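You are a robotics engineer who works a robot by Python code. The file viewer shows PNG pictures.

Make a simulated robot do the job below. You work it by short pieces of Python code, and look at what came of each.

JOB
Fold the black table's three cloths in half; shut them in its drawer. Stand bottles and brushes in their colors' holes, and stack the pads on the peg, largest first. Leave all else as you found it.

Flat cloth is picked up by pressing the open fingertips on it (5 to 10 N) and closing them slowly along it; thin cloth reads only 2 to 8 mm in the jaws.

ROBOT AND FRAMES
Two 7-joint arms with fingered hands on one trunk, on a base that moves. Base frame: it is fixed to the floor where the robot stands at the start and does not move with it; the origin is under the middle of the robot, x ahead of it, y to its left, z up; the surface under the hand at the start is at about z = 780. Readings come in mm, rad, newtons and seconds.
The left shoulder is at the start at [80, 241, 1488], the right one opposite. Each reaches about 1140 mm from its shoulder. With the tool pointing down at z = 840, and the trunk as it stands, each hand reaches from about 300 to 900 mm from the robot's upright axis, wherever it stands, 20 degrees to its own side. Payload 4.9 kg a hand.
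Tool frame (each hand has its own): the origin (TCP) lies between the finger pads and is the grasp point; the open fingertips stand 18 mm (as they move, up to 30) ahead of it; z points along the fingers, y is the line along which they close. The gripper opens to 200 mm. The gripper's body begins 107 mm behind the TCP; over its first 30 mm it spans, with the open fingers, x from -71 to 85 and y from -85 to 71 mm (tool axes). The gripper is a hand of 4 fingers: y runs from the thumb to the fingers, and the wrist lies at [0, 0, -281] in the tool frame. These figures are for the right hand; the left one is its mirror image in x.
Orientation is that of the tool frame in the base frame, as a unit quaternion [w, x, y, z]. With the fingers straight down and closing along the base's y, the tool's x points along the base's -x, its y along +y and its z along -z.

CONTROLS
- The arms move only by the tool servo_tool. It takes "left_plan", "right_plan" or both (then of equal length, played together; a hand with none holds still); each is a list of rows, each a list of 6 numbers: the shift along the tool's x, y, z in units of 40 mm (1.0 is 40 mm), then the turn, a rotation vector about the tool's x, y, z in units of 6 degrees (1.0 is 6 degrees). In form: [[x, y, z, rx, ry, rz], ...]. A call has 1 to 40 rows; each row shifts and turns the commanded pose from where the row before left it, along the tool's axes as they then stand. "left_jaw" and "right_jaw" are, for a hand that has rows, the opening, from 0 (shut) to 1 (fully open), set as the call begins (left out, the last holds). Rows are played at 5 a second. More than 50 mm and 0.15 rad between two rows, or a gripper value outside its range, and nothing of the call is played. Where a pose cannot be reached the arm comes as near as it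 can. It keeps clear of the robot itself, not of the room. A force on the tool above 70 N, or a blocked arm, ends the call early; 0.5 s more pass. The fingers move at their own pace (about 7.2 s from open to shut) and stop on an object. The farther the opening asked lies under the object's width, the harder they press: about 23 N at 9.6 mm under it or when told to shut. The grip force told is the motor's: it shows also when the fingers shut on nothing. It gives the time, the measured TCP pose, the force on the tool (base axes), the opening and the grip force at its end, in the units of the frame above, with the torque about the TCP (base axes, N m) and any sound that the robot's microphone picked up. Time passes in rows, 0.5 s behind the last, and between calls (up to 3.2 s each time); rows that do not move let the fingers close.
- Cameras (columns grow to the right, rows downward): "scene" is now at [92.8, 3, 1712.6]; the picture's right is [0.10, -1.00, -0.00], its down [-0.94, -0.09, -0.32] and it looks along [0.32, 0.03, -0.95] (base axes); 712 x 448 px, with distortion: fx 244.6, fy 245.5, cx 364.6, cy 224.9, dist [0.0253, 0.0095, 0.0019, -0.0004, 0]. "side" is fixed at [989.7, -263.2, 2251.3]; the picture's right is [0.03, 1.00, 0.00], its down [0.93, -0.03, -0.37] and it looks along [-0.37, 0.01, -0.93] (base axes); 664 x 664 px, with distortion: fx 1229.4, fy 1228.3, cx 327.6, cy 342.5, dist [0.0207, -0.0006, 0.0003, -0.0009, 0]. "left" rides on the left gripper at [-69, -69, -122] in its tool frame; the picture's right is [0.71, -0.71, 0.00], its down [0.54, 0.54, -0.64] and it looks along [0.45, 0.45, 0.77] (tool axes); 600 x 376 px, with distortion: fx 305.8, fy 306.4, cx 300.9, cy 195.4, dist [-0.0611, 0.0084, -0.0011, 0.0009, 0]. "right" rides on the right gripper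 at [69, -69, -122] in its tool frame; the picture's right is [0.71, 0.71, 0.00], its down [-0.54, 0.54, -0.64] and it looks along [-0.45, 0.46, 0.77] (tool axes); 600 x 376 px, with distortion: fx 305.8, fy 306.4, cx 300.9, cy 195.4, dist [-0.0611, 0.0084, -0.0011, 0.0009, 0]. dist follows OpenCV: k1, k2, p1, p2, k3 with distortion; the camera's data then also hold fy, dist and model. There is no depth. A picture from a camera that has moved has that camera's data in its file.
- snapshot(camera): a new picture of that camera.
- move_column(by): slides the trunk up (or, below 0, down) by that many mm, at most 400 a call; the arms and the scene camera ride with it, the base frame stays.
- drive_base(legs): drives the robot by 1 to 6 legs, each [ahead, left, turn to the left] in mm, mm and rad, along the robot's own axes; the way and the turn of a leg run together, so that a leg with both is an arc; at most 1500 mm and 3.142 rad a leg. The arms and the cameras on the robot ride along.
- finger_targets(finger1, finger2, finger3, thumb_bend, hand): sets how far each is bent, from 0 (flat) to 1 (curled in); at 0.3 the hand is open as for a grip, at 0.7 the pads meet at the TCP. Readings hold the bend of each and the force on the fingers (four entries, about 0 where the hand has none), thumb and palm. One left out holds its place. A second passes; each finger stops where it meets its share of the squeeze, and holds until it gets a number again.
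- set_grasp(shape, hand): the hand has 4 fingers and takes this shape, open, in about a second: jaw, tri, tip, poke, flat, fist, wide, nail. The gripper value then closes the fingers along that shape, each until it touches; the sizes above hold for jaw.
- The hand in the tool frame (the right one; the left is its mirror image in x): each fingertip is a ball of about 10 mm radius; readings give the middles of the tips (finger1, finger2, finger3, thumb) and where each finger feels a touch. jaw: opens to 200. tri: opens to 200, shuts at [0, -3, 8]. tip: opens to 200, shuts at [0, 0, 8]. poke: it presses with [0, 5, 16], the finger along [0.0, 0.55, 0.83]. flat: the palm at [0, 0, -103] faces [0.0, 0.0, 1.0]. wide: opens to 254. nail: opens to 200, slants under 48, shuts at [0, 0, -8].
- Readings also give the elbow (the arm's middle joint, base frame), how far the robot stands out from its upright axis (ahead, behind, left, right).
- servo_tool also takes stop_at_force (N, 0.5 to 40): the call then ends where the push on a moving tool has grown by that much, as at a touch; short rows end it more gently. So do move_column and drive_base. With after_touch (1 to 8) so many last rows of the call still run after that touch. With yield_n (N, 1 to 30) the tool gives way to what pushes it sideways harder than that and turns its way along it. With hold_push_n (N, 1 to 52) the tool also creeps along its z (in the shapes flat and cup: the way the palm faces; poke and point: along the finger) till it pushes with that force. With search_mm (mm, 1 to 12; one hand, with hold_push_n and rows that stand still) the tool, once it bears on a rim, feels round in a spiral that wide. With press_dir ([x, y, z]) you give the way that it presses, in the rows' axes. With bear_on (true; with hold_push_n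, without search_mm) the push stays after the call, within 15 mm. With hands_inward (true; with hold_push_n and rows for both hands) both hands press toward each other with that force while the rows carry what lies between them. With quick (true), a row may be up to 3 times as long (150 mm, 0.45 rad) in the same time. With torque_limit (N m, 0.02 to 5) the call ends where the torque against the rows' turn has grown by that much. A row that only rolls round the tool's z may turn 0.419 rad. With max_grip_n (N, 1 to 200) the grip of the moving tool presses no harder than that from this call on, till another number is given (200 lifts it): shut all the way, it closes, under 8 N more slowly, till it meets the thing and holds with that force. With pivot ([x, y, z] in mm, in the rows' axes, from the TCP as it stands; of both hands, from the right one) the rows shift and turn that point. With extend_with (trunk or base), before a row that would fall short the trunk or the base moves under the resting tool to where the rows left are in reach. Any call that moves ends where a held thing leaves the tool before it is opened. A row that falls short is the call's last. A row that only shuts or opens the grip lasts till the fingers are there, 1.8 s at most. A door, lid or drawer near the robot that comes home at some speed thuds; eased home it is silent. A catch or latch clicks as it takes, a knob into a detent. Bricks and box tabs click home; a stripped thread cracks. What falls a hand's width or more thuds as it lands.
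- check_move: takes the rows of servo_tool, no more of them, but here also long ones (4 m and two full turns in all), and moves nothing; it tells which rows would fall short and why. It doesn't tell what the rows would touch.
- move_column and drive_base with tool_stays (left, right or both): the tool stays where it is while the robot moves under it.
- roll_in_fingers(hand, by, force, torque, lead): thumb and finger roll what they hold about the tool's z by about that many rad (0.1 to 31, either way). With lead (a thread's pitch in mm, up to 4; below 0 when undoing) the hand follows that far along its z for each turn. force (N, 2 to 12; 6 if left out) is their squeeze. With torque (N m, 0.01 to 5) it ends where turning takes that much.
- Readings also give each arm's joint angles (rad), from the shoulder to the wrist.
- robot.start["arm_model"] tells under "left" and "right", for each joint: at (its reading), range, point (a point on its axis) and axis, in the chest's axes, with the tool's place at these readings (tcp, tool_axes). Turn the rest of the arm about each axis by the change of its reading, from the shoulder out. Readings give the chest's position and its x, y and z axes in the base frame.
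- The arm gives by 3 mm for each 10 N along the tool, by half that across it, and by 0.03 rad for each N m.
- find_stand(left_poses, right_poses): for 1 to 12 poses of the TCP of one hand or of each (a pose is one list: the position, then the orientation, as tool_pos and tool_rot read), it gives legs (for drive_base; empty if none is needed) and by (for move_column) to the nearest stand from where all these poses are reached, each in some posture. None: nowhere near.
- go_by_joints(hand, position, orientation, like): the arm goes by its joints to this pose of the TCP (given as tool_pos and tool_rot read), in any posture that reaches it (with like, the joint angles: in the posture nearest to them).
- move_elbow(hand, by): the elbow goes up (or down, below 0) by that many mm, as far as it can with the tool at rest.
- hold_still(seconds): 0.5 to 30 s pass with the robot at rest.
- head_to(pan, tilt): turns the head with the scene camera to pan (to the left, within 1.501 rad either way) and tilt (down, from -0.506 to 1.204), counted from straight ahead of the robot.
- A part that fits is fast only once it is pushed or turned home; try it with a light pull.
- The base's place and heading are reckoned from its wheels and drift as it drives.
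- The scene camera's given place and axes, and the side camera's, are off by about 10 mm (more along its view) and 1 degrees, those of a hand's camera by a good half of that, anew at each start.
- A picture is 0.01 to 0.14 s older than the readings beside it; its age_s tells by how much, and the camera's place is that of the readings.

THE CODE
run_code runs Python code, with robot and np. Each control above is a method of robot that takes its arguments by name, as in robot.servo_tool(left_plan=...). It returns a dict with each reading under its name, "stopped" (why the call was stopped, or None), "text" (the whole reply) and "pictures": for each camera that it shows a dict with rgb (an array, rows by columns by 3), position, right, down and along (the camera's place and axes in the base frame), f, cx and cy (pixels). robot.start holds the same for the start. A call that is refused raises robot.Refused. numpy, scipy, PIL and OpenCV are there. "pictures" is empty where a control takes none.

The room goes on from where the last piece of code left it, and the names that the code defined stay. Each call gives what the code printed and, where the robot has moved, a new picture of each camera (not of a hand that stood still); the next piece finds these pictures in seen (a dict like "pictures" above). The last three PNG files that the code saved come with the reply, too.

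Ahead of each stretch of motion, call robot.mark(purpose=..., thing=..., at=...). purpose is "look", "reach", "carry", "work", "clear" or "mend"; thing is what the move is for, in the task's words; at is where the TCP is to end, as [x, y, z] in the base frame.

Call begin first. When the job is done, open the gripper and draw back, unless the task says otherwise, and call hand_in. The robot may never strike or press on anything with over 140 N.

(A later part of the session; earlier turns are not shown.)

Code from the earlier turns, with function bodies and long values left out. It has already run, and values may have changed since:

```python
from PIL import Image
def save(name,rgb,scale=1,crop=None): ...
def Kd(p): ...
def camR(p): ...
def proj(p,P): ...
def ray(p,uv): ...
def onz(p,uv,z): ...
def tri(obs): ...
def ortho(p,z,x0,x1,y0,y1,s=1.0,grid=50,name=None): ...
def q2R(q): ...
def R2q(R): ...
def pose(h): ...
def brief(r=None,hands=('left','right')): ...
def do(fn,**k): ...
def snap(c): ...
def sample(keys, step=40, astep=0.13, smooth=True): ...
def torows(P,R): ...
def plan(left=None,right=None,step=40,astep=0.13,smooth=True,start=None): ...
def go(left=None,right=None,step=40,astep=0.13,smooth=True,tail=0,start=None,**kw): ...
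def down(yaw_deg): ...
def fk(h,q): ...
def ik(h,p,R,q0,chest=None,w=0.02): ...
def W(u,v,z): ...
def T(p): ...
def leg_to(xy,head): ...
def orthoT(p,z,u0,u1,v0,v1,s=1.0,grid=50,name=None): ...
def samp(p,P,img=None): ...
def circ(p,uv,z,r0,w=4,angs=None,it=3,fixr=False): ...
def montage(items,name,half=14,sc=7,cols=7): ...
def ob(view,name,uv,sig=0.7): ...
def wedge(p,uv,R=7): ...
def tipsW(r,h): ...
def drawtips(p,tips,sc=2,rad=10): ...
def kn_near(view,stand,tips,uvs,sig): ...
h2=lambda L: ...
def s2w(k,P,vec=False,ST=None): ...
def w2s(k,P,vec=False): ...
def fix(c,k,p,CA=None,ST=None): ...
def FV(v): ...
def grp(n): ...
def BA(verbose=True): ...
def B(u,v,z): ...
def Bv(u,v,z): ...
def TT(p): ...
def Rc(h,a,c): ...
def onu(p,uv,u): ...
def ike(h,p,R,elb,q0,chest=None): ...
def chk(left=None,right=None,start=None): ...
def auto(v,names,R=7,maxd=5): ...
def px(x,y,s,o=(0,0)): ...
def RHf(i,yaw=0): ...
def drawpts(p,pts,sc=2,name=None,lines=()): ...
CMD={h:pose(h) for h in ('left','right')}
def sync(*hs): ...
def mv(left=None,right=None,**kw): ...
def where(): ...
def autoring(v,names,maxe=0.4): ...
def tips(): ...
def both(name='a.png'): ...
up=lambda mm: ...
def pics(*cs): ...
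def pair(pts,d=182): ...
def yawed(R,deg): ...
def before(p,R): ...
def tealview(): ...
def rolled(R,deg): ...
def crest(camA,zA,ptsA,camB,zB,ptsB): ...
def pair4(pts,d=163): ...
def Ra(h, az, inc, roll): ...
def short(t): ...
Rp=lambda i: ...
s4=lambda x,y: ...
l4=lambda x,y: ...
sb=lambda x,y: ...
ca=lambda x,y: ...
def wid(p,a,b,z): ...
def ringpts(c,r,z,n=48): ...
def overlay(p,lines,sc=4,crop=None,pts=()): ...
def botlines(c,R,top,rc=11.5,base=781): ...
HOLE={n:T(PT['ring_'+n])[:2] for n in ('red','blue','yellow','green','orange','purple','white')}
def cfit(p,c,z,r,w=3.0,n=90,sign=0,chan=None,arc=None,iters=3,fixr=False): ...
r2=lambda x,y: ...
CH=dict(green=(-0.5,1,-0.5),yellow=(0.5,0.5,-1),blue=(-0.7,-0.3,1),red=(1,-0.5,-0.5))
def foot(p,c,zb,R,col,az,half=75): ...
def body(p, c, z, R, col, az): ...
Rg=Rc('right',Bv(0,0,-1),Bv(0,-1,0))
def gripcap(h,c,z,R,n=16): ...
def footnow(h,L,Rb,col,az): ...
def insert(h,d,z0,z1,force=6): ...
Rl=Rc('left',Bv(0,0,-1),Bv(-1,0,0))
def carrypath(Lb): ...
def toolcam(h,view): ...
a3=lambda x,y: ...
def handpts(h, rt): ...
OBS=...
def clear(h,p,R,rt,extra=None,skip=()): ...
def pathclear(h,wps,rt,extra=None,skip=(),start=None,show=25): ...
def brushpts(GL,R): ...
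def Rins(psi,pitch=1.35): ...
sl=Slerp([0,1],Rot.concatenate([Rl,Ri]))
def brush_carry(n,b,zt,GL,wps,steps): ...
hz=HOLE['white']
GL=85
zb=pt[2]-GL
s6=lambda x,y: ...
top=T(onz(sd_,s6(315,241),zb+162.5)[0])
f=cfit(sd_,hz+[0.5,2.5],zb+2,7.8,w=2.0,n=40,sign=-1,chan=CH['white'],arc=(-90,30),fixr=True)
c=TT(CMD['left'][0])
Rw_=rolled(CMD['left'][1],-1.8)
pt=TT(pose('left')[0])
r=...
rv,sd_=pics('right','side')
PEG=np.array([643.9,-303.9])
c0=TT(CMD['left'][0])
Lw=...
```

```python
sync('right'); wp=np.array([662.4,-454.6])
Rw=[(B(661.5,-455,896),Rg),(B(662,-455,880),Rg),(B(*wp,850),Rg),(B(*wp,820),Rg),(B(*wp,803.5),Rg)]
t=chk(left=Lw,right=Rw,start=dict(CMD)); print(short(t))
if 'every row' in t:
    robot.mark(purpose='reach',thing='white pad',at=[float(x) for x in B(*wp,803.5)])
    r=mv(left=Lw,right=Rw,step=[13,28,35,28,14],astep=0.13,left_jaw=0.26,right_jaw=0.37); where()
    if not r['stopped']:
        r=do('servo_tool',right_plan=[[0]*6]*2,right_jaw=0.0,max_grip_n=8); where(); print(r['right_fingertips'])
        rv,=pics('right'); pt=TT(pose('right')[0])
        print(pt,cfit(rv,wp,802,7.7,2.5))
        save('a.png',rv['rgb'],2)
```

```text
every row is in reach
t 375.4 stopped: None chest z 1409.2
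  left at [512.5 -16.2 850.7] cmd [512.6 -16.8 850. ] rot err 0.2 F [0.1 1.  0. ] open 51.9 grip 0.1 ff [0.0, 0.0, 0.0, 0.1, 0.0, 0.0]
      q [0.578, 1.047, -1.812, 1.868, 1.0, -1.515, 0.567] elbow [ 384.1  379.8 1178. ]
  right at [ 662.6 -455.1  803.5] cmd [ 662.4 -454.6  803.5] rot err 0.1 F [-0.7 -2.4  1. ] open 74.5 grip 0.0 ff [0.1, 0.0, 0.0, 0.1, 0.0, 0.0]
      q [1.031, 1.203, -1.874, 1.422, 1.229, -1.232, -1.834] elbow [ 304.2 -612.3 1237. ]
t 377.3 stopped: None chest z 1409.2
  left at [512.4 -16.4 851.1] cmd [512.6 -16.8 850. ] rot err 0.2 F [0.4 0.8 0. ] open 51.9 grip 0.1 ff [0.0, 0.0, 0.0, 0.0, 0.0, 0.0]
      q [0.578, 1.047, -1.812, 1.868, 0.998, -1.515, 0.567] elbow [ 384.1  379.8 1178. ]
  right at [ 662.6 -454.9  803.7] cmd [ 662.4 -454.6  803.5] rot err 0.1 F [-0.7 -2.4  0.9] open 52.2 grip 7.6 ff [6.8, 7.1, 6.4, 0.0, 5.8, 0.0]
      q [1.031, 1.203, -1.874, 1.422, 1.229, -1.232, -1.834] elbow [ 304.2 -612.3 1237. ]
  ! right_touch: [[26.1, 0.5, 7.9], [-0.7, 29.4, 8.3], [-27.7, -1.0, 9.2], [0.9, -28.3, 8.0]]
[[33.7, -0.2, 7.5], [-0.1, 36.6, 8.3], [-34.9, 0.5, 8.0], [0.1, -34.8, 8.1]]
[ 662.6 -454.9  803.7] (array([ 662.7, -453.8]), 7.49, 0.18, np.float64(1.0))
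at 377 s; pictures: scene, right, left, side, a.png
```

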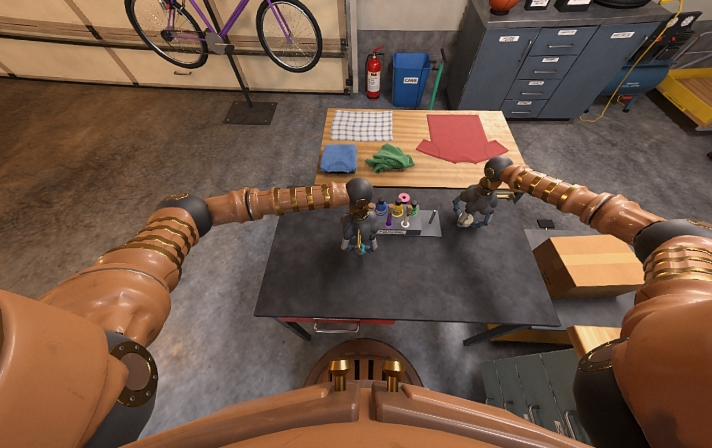

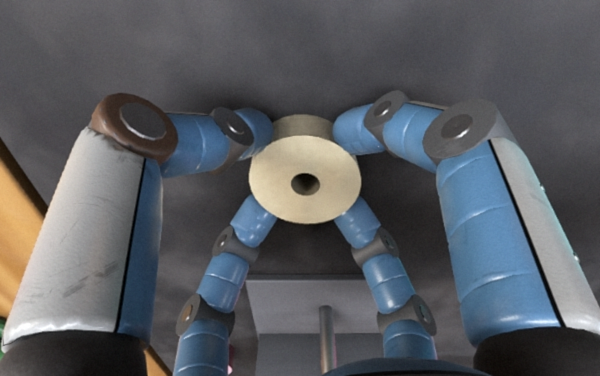

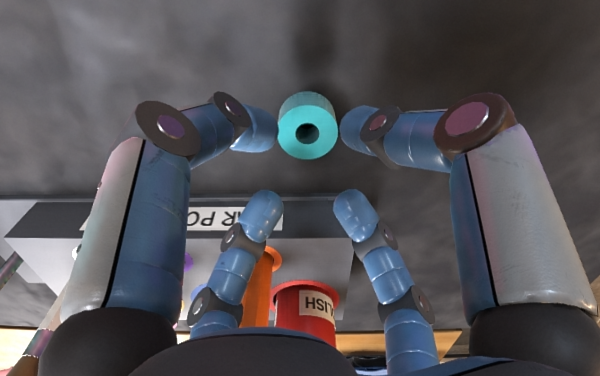

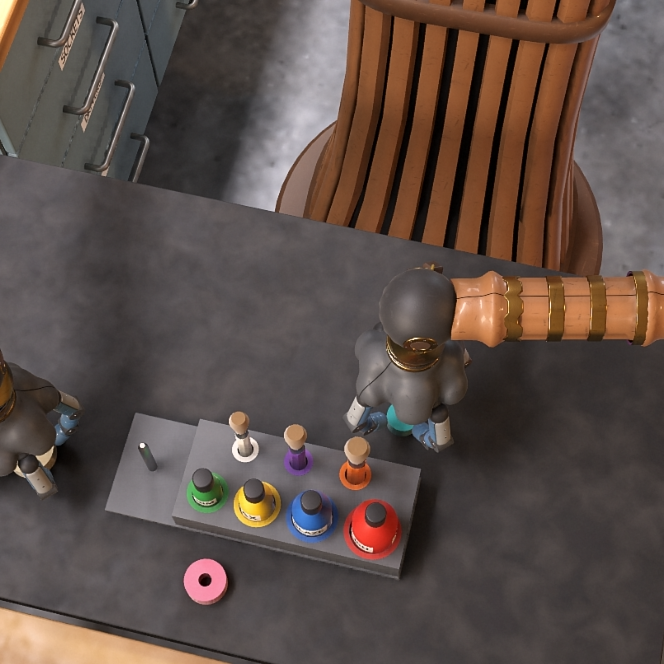

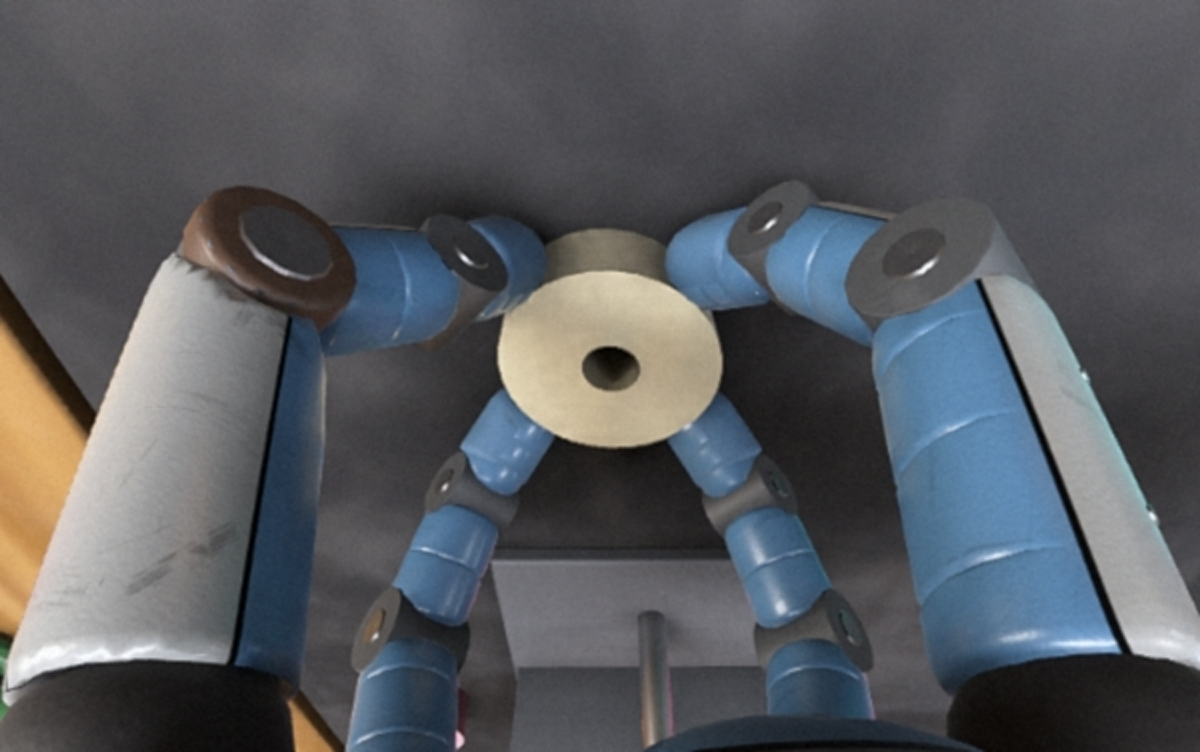

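```python
tg=np.array([643.6,-304.7])
Rw=[(B(*wp,850),Rg),(B(656,-400,912),Rg),(B(645,-318,920),Rg),(B(*tg,915),Rg),(B(*tg,906),Rg)]
padpts=lambda R:np.array([[(R-8)*np.cos(a),(R-8)*np.sin(a),z,8] for a in np.radians(np.arange(0,360,30)) for z in (10,16)]+[[0,0,16,8]])
del OBS['pad_white']
print(pathclear('right',Rw,36,padpts(30)))
robot.mark(purpose='carry',thing='white pad',at=[float(x) for x in B(*tg,839)])
r=mv(right=Rw,step=[20,30,28,12,8],tail=1); where()
rv,sd_=pics('right','side'); pt=TT(pose('right')[0])
print(pt,cfit(rv,pt,pt[2]-1.7,7.6,2.5))
Image.fromarray(overlay(rv,[ringpts(PEG,5.3,788),ringpts(PEG,5.3,830),ringpts(PEG,5.3,850)],5,(200,0,400,240))).save('a.png')
```

```text
{'table': (-0.5, [662.0, -455.0, 804.0]), 'green': (24.9, [644.0, -305.0, 906.0]), 'peg': (7.0, [644.0, -305.0, 906.0])}
t 380.0 stopped: None chest z 1409.6
  left at [512.4 -16.4 851.1] cmd [512.6 -16.8 850. ] rot err 0.2 F [ 0.5  0.7 -0.1] open 51.9 grip 0.0 ff [0.0, 0.0, 0.1, 0.0, 0.1, 0.0]
      q [0.578, 1.047, -1.812, 1.868, 0.998, -1.515, 0.569] elbow [ 384.1  379.8 1178. ]
  right at [ 643.7 -303.8  906. ] cmd [ 643.6 -304.7  906. ] rot err 0.1 F [ 1.  -1.6  0.5] open 53.4 grip 7.8 ff [6.2, 6.1, 6.0, 0.0, 4.9, 0.1]
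      q [0.913, 1.276, -1.791, 1.716, 1.241, -1.401, -1.478] elbow [ 350.  -590.2 1271. ]
  ! right_touch: [[24.6, 0.0, 7.7], [-0.9, 28.8, 7.1], [-27.2, -0.2, 7.5], [1.2, -26.6, 7.8]]
[ 643.7 -303.8  906. ] (array([ 643.8, -301.9]), 7.12, 0.42, np.float64(0.99))
at 380 s; pictures: scene, right, side, a.png
```

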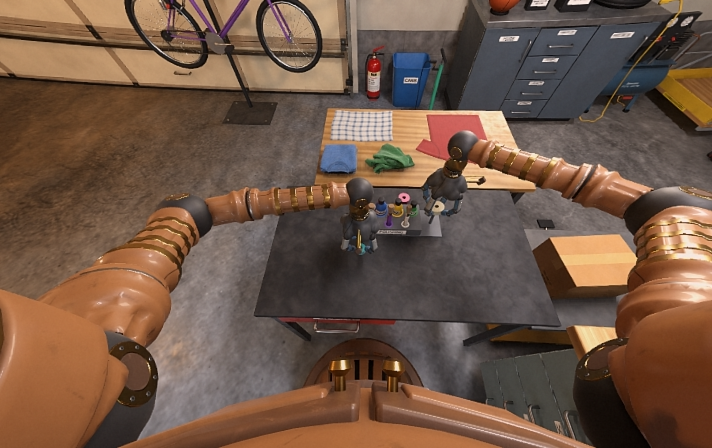

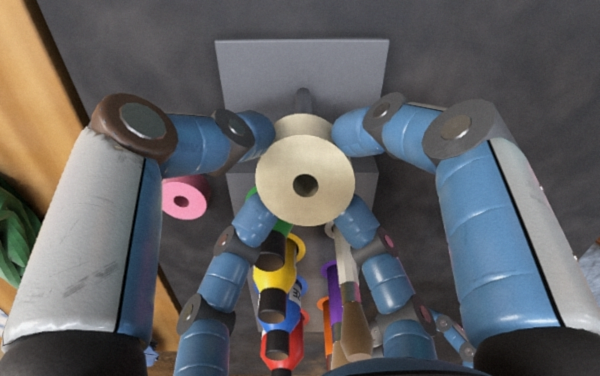

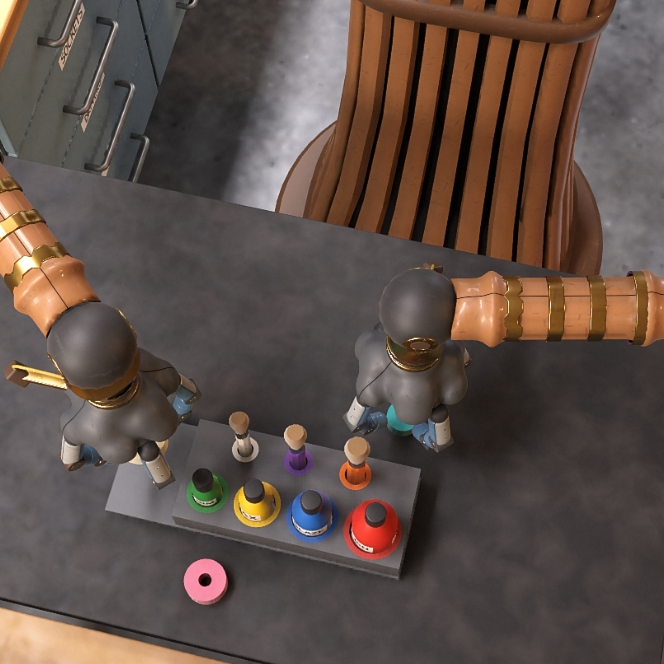

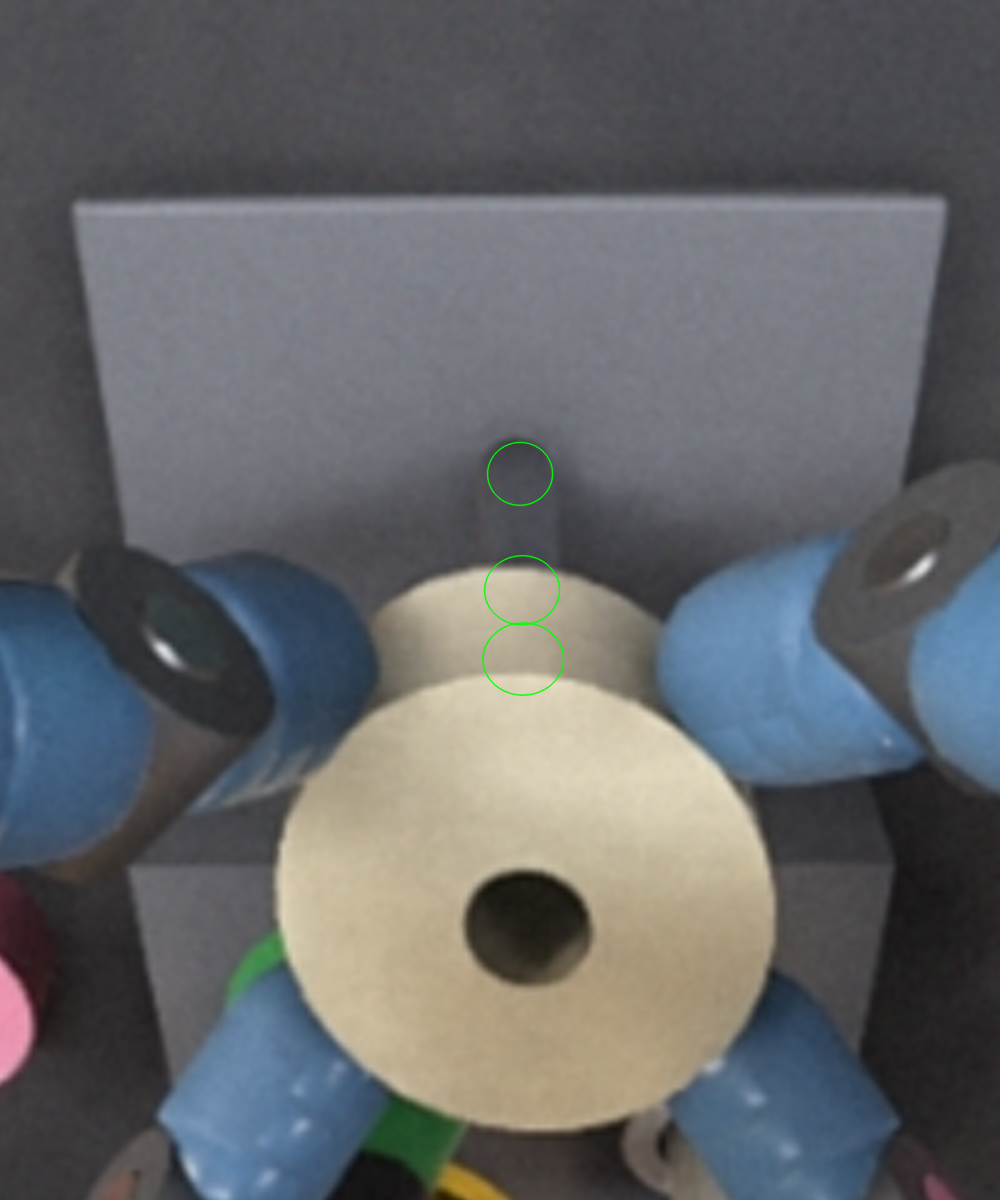

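```python
c=TT(CMD['right'][0])
r=mv(right=[(B(c[0]+0.4,c[1]-1.9,903),Rg),(B(c[0]+0.4,c[1]-1.9,836),Rg)],step=[2.5,5],smooth=False,stop_at_force=5,max_grip_n=5)
pt=TT(pose('right')[0]); print('ended',pt,T(r['right_ft_force']),r['stopped'],r['right_finger forces'],r['right_opening'],r['right_fingertips'])
save('a.png',snap('right')['rgb'],2)
```

```text
ended [ 643.8 -306.7  836.6] [-0.2 -0.8  1.2] None [4.1, 4.2, 3.6, 0.0, 2.8, 0.1] 52.8 [[33.2, 0.0, 7.8], [-0.7, 37.3, 8.6], [-36.6, 0.0, 7.4], [-0.7, -35.1, 7.6]]
at 383 s; pictures: scene, right, side, a.png
```

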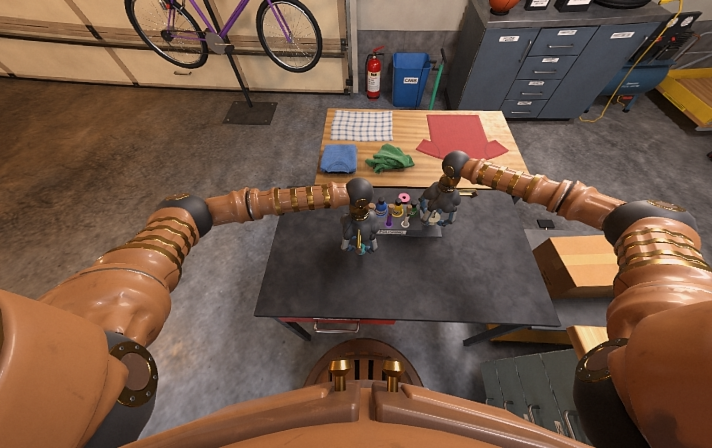

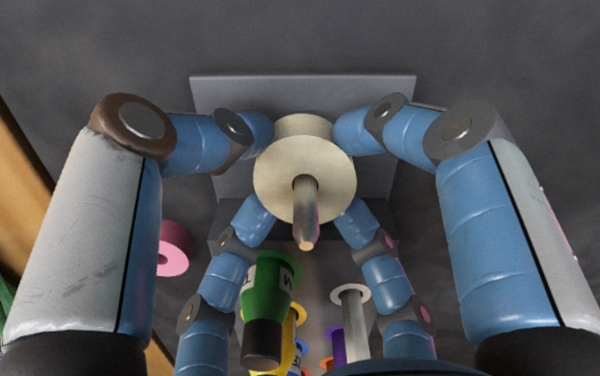

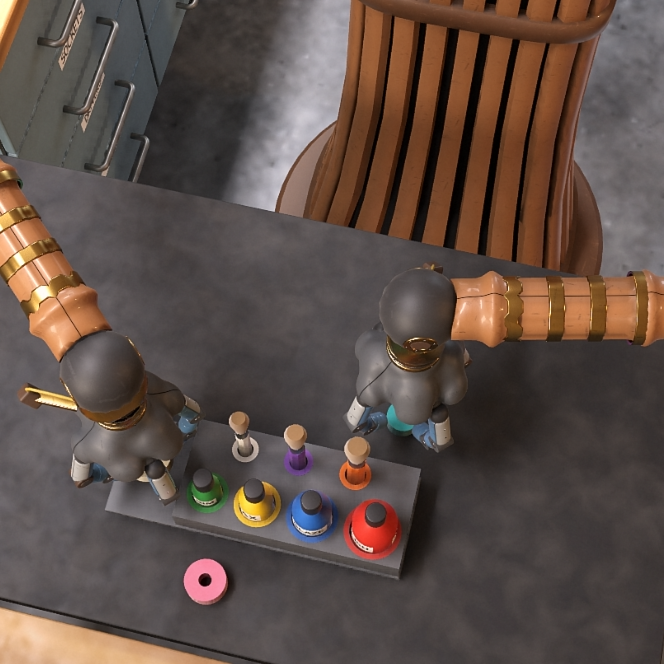

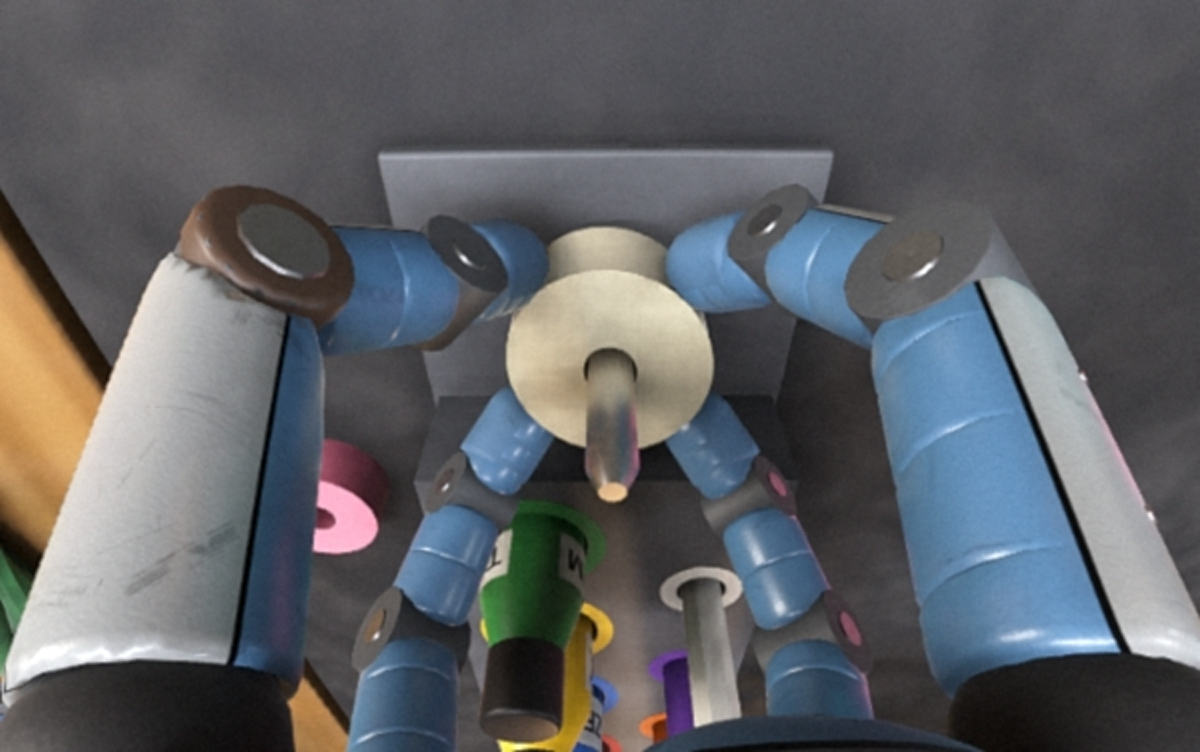

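```python
robot.mark(purpose='clear',thing='white pad',at=[float(x) for x in B(644,-307,900)])
r=do('servo_tool',right_plan=[[0]*6]*2,right_jaw=0.33); where()
save('b.png',snap('right')['rgb'],2)
c=TT(CMD['right'][0]); pp=np.array([766.8,-201.3])
Rw=[(B(c[0],c[1]-1,898),Rg),(B(690,-305,915),Rg),(B(765,-240,912),Rg),(B(pp[0]+3,pp[1],880),Rg),(B(pp[0]+2,pp[1],838),Rg)]
pc=pathclear('right',Rw,43); print(pc)
t=chk(right=Rw+[(B(*pp,804),Rg)],start=dict(CMD)); print(short(t))
if 'every row' in t and min(v[0] for v in pc.values())>0:
    robot.mark(purpose='reach',thing='pink pad',at=[float(x) for x in B(*pp,804)])
    r=mv(right=Rw,step=[20,28,30,22,16],tail=1,right_jaw=0.32); where()
    rv,=pics('right'); print(cfit(rv,pp,802,7.7,2.5),cfit(rv,pp,802,25,2.5,arc=(20,160)))
```

```text
t 384.8 stopped: None chest z 1409.7
  left at [512.5 -16.2 851. ] cmd [512.6 -16.8 850. ] rot err 0.2 F [0.5 0.7 0.1] open 51.9 grip 0.1 ff [0.1, 0.0, 0.0, 0.0, 0.0, 0.0]
      q [0.578, 1.047, -1.812, 1.868, 0.998, -1.515, 0.567] elbow [ 384.1  379.8 1178. ]
  right at [ 643.8 -306.5  836.4] cmd [ 644.  -306.6  836. ] rot err 0.2 F [-0.2 -0.7  1.4] open 64.7 grip 0.2 ff [0.1, 0.1, 0.0, 0.1, 0.0, 0.1]
      q [0.897, 1.201, -1.857, 1.62, 1.173, -1.319, -1.515] elbow [ 346.  -575.8 1238. ]
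{'rack': (0.8, [644.0, -307.0, 836.0]), 'green': (9.9, [725.0, -275.0, 914.0]), 'yellow': (12.3, [769.0, -201.0, 838.0]), 'peg': (23.4, [668.0, -306.0, 907.0]), 'pad_pink': (22.5, [769.0, -201.0, 838.0])}
every row is in reach
t 388.2 stopped: None chest z 1409.6
  left at [512.4 -15.6 851.1] cmd [512.6 -16.8 850. ] rot err 0.3 F [0.4 0.7 0. ] open 51.9 grip 0.1 ff [0.1, 0.0, 0.0, 0.0, 0.0, 0.0]
      q [0.578, 1.047, -1.812, 1.869, 0.997, -1.515, 0.569] elbow [ 384.1  379.8 1178. ]
  right at [ 768.8 -200.6  838.4] cmd [ 768.8 -201.3  838. ] rot err 0.1 F [ 0.  -2.   0.7] open 62.9 grip 0.2 ff [0.0, 0.1, 0.0, 0.0, 0.0, 0.1]
      q [0.485, 1.201, -1.702, 1.133, 1.279, -1.302, -1.63] elbow [ 441.5 -433.3 1243. ]
(array([ 766.3, -200.9]), 7.79, 0.05, np.float64(1.0)) (array([ 766.3, -201.1]), 25.21, 0.05, np.float64(1.0))
at 388 s; pictures: scene, right, side, b.png
```

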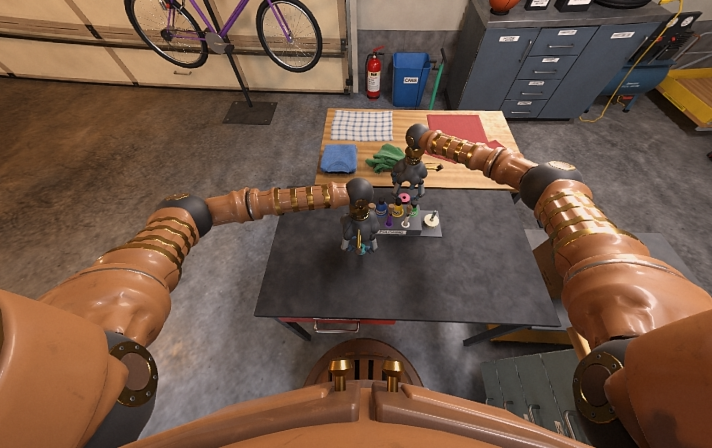

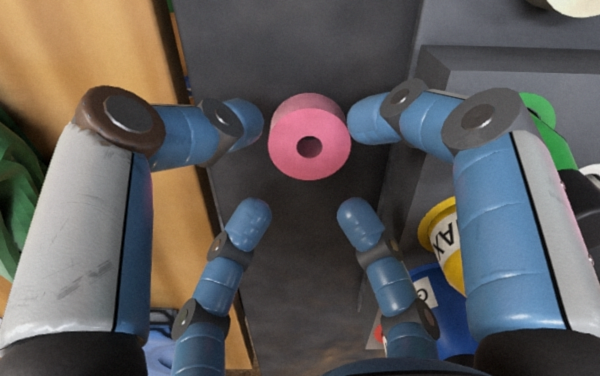

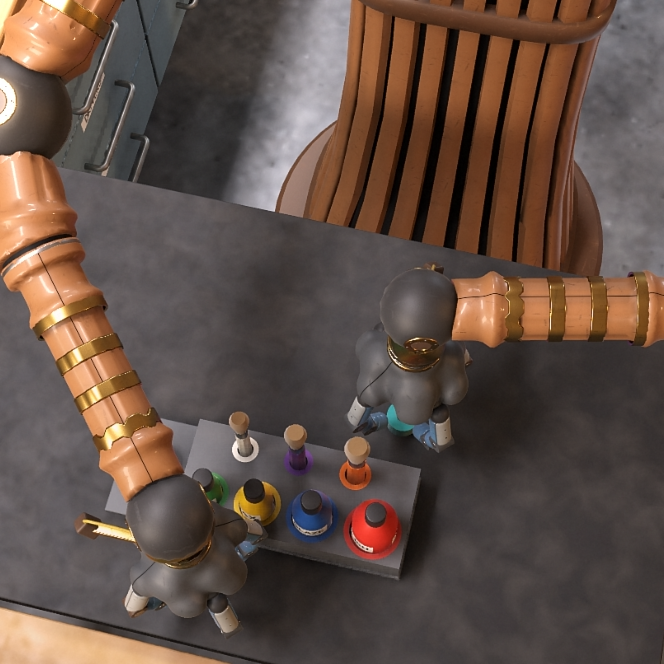

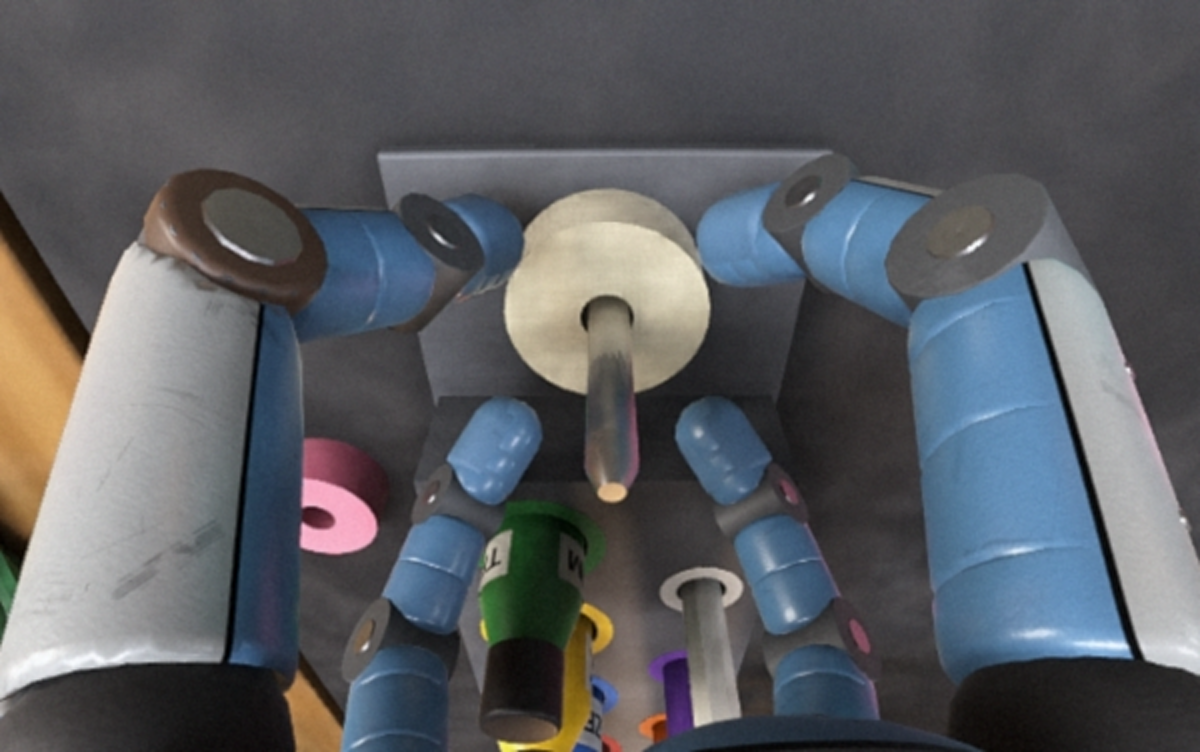

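```python
sync('right'); pp=np.array([767.6,-201.1])
r=mv(right=[(B(*pp,803.5),Rg)],step=9,right_jaw=0.285); print(TT(pose('right')[0]),T(r['right_ft_force']),r['right_finger forces'])
r=do('servo_tool',right_plan=[[0]*6]*2,right_jaw=0.0,max_grip_n=4.5); print(r['right_opening'],r['right_gripper_force'],r['right_finger forces'],r['right_fingertips'])
if min(np.array(r['right_finger forces'])[[0,1,2,4]])<1.0:
    r=do('servo_tool',right_plan=[[0]*6]*2); print(r['right_opening'],r['right_gripper_force'],r['right_finger forces'],r['right_fingertips'])
rv,=pics('right'); pt=TT(pose('right')[0]); f=cfit(rv,pt,802,7.6,2.5); print(pt,f)
del OBS['pad_pink']
tg=np.array([644.2,-304.5])-(f[0]-pt[:2]); print(tg)
Rw=[(B(pp[0]+2,pp[1],860),Rg),(B(765,-245,912),Rg),(B(700,-305,920),Rg),(B(tg[0]+6,tg[1],917),Rg),(B(*tg,906),Rg)]
pc=pathclear('right',Rw,32,padpts(25)); print(pc)
if min(np.array(r['right_finger forces'])[[0,1,2,4]])>=1.0:
    robot.mark(purpose='carry',thing='pink pad',at=[float(x) for x in B(*tg,834)])
    r=mv(right=Rw,step=[18,26,30,22,8],tail=1); where()
    rv,=pics('right'); pt=TT(pose('right')[0]); f=cfit(rv,pt,pt[2]-1.7,7.6,2.5); print(pt,f)
    Image.fromarray(overlay(rv,[ringpts(PEG,5.3,810),ringpts(PEG,5.3,830),ringpts(PEG,5.3,850)],5,(200,0,400,240))).save('a.png')
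```

```text
[ 767.2 -200.9  803.1] [-0.4 -1.5  1.8] [0.0, 0.0, 0.1, 0.1, 0.1, 0.0]
43.8 4.7 [4.1, 3.5, 3.4, 0.0, 3.9, 0.1] [[31.4, -0.2, 8.0], [0.0, 32.2, 8.3], [-30.8, 0.8, 7.7], [0.7, -30.9, 7.8]]
[ 767.5 -201.   803.3] (array([ 767.4, -200.9]), 7.67, 0.09, np.float64(1.0))
[ 644.3 -304.5]
{'table': (-0.5, [768.0, -201.0, 804.0]), 'rack': (4.6, [768.0, -201.0, 804.0]), 'green': (21.0, [729.0, -278.0, 916.0]), 'yellow': (13.0, [768.0, -201.0, 804.0]), 'peg': (7.0, [644.0, -305.0, 906.0])}
t 394.3 stopped: None chest z 1409.1
  left at [512.5 -16.2 851. ] cmd [512.6 -16.8 850. ] rot err 0.2 F [ 0.3  0.7 -0.1] open 51.9 grip 0.0 ff [0.0, 0.0, 0.0, 0.0, 0.1, 0.0]
      q [0.578, 1.049, -1.81, 1.868, 0.998, -1.515, 0.569] elbow [ 384.1  379.8 1177. ]
  right at [ 643.9 -304.7  905.7] cmd [ 644.3 -304.5  906. ] rot err 0.2 F [ 1.3 -1.8  1.5] open 43.8 grip 4.7 ff [3.4, 3.2, 3.3, 0.1, 3.5, 0.1]
      q [0.915, 1.283, -1.796, 1.716, 1.244, -1.396, -1.478] elbow [ 350.  -590.3 1273. ]
  ! right_touch: [[24.4, 1.0, 7.9], [-0.1, 23.7, 7.2], [-23.0, -0.4, 7.1], [-0.4, -21.6, 8.1]]
[ 643.9 -304.7  905.7] (array([ 643.4, -303.9]), 7.46, 0.3, np.float64(1.0))
at 394 s; pictures: scene, right, side, a.png
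```

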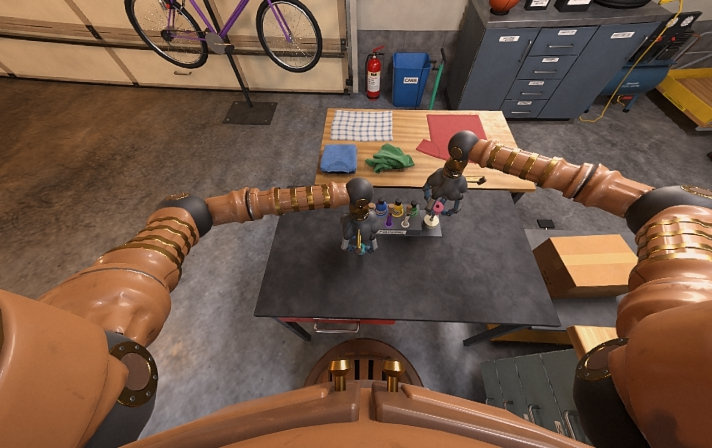

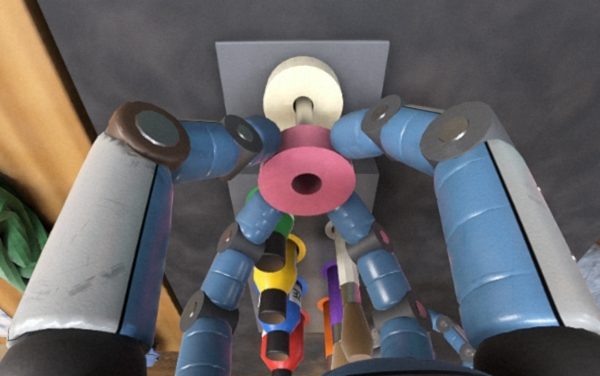

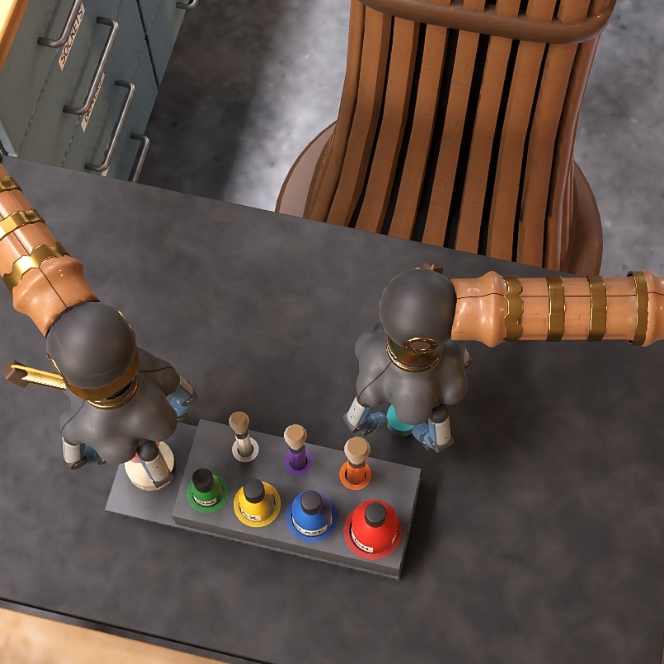

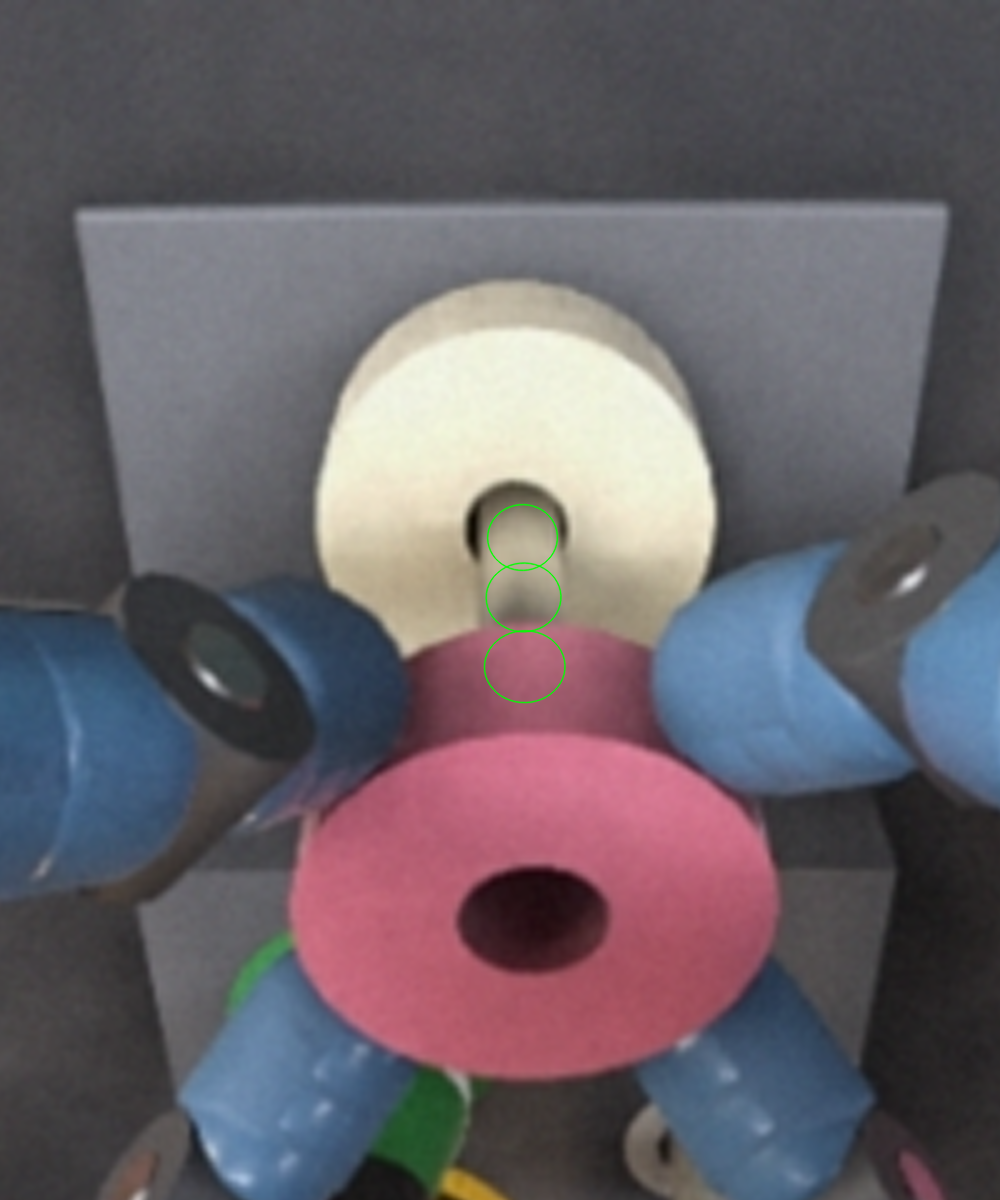

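```python
c=TT(CMD['right'][0])
r=mv(right=[(B(c[0]+0.7,c[1]-0.9,903),Rg),(B(c[0]+0.7,c[1]-1.2,834.5),Rg)],step=[3,5],smooth=False,stop_at_force=5)
pt=TT(pose('right')[0]); print('ended',pt,T(r['right_ft_force']),r['stopped'],r['right_finger forces'],r['right_opening'])
rv,=pics('right'); save('a.png',rv['rgb'],2)
lv,=pics('left'); print('teal',cfit(lv,(512.6,-16.8),802,7.7,2.5),cfit(lv,(512.6,-16.8),802,20,2.5,arc=(-70,70)),TT(pose('left')[0]))
if pt[2]<838:
    robot.mark(purpose='clear',thing='pink pad',at=[float(x) for x in B(500,-520,960)])
    r=do('servo_tool',right_plan=[[0]*6]*2,right_jaw=0.29); where()
    save('b.png',snap('right')['rgb'],2)
```

```text
ended [ 644.4 -305.6  834.8] [-0.  -2.1  0.6] None [4.7, 4.4, 3.4, 0.0, 5.4, 0.0] 44.1
teal (array([512.4, -16.4]), 7.79, 0.05, np.float64(1.0)) (array([512.2, -16.4]), 20.16, 0.05, np.float64(1.0)) [512.4 -15.9 850.4]
t 399.1 stopped: None chest z 1409.4
  left at [512.3 -15.9 850.4] cmd [512.6 -16.8 850. ] rot err 0.2 F [ 0.6  0.4 -0.1] open 51.9 grip 0.1 ff [0.0, 0.0, 0.0, 0.0, 0.0, 0.0]
      q [0.578, 1.047, -1.812, 1.868, 0.998, -1.515, 0.567] elbow [ 384.1  379.8 1177. ]
  right at [ 644.3 -305.6  835.1] cmd [ 645.  -305.7  834.5] rot err 0.2 F [-0.  -2.1  0.7] open 58.0 grip 0.2 ff [0.0, 0.0, 0.1, 0.0, 0.0, 0.0]
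      q [0.894, 1.204, -1.861, 1.616, 1.175, -1.314, -1.513] elbow [ 347.  -575.6 1238. ]
at 399 s; pictures: scene, right, side, a.png, b.png
```

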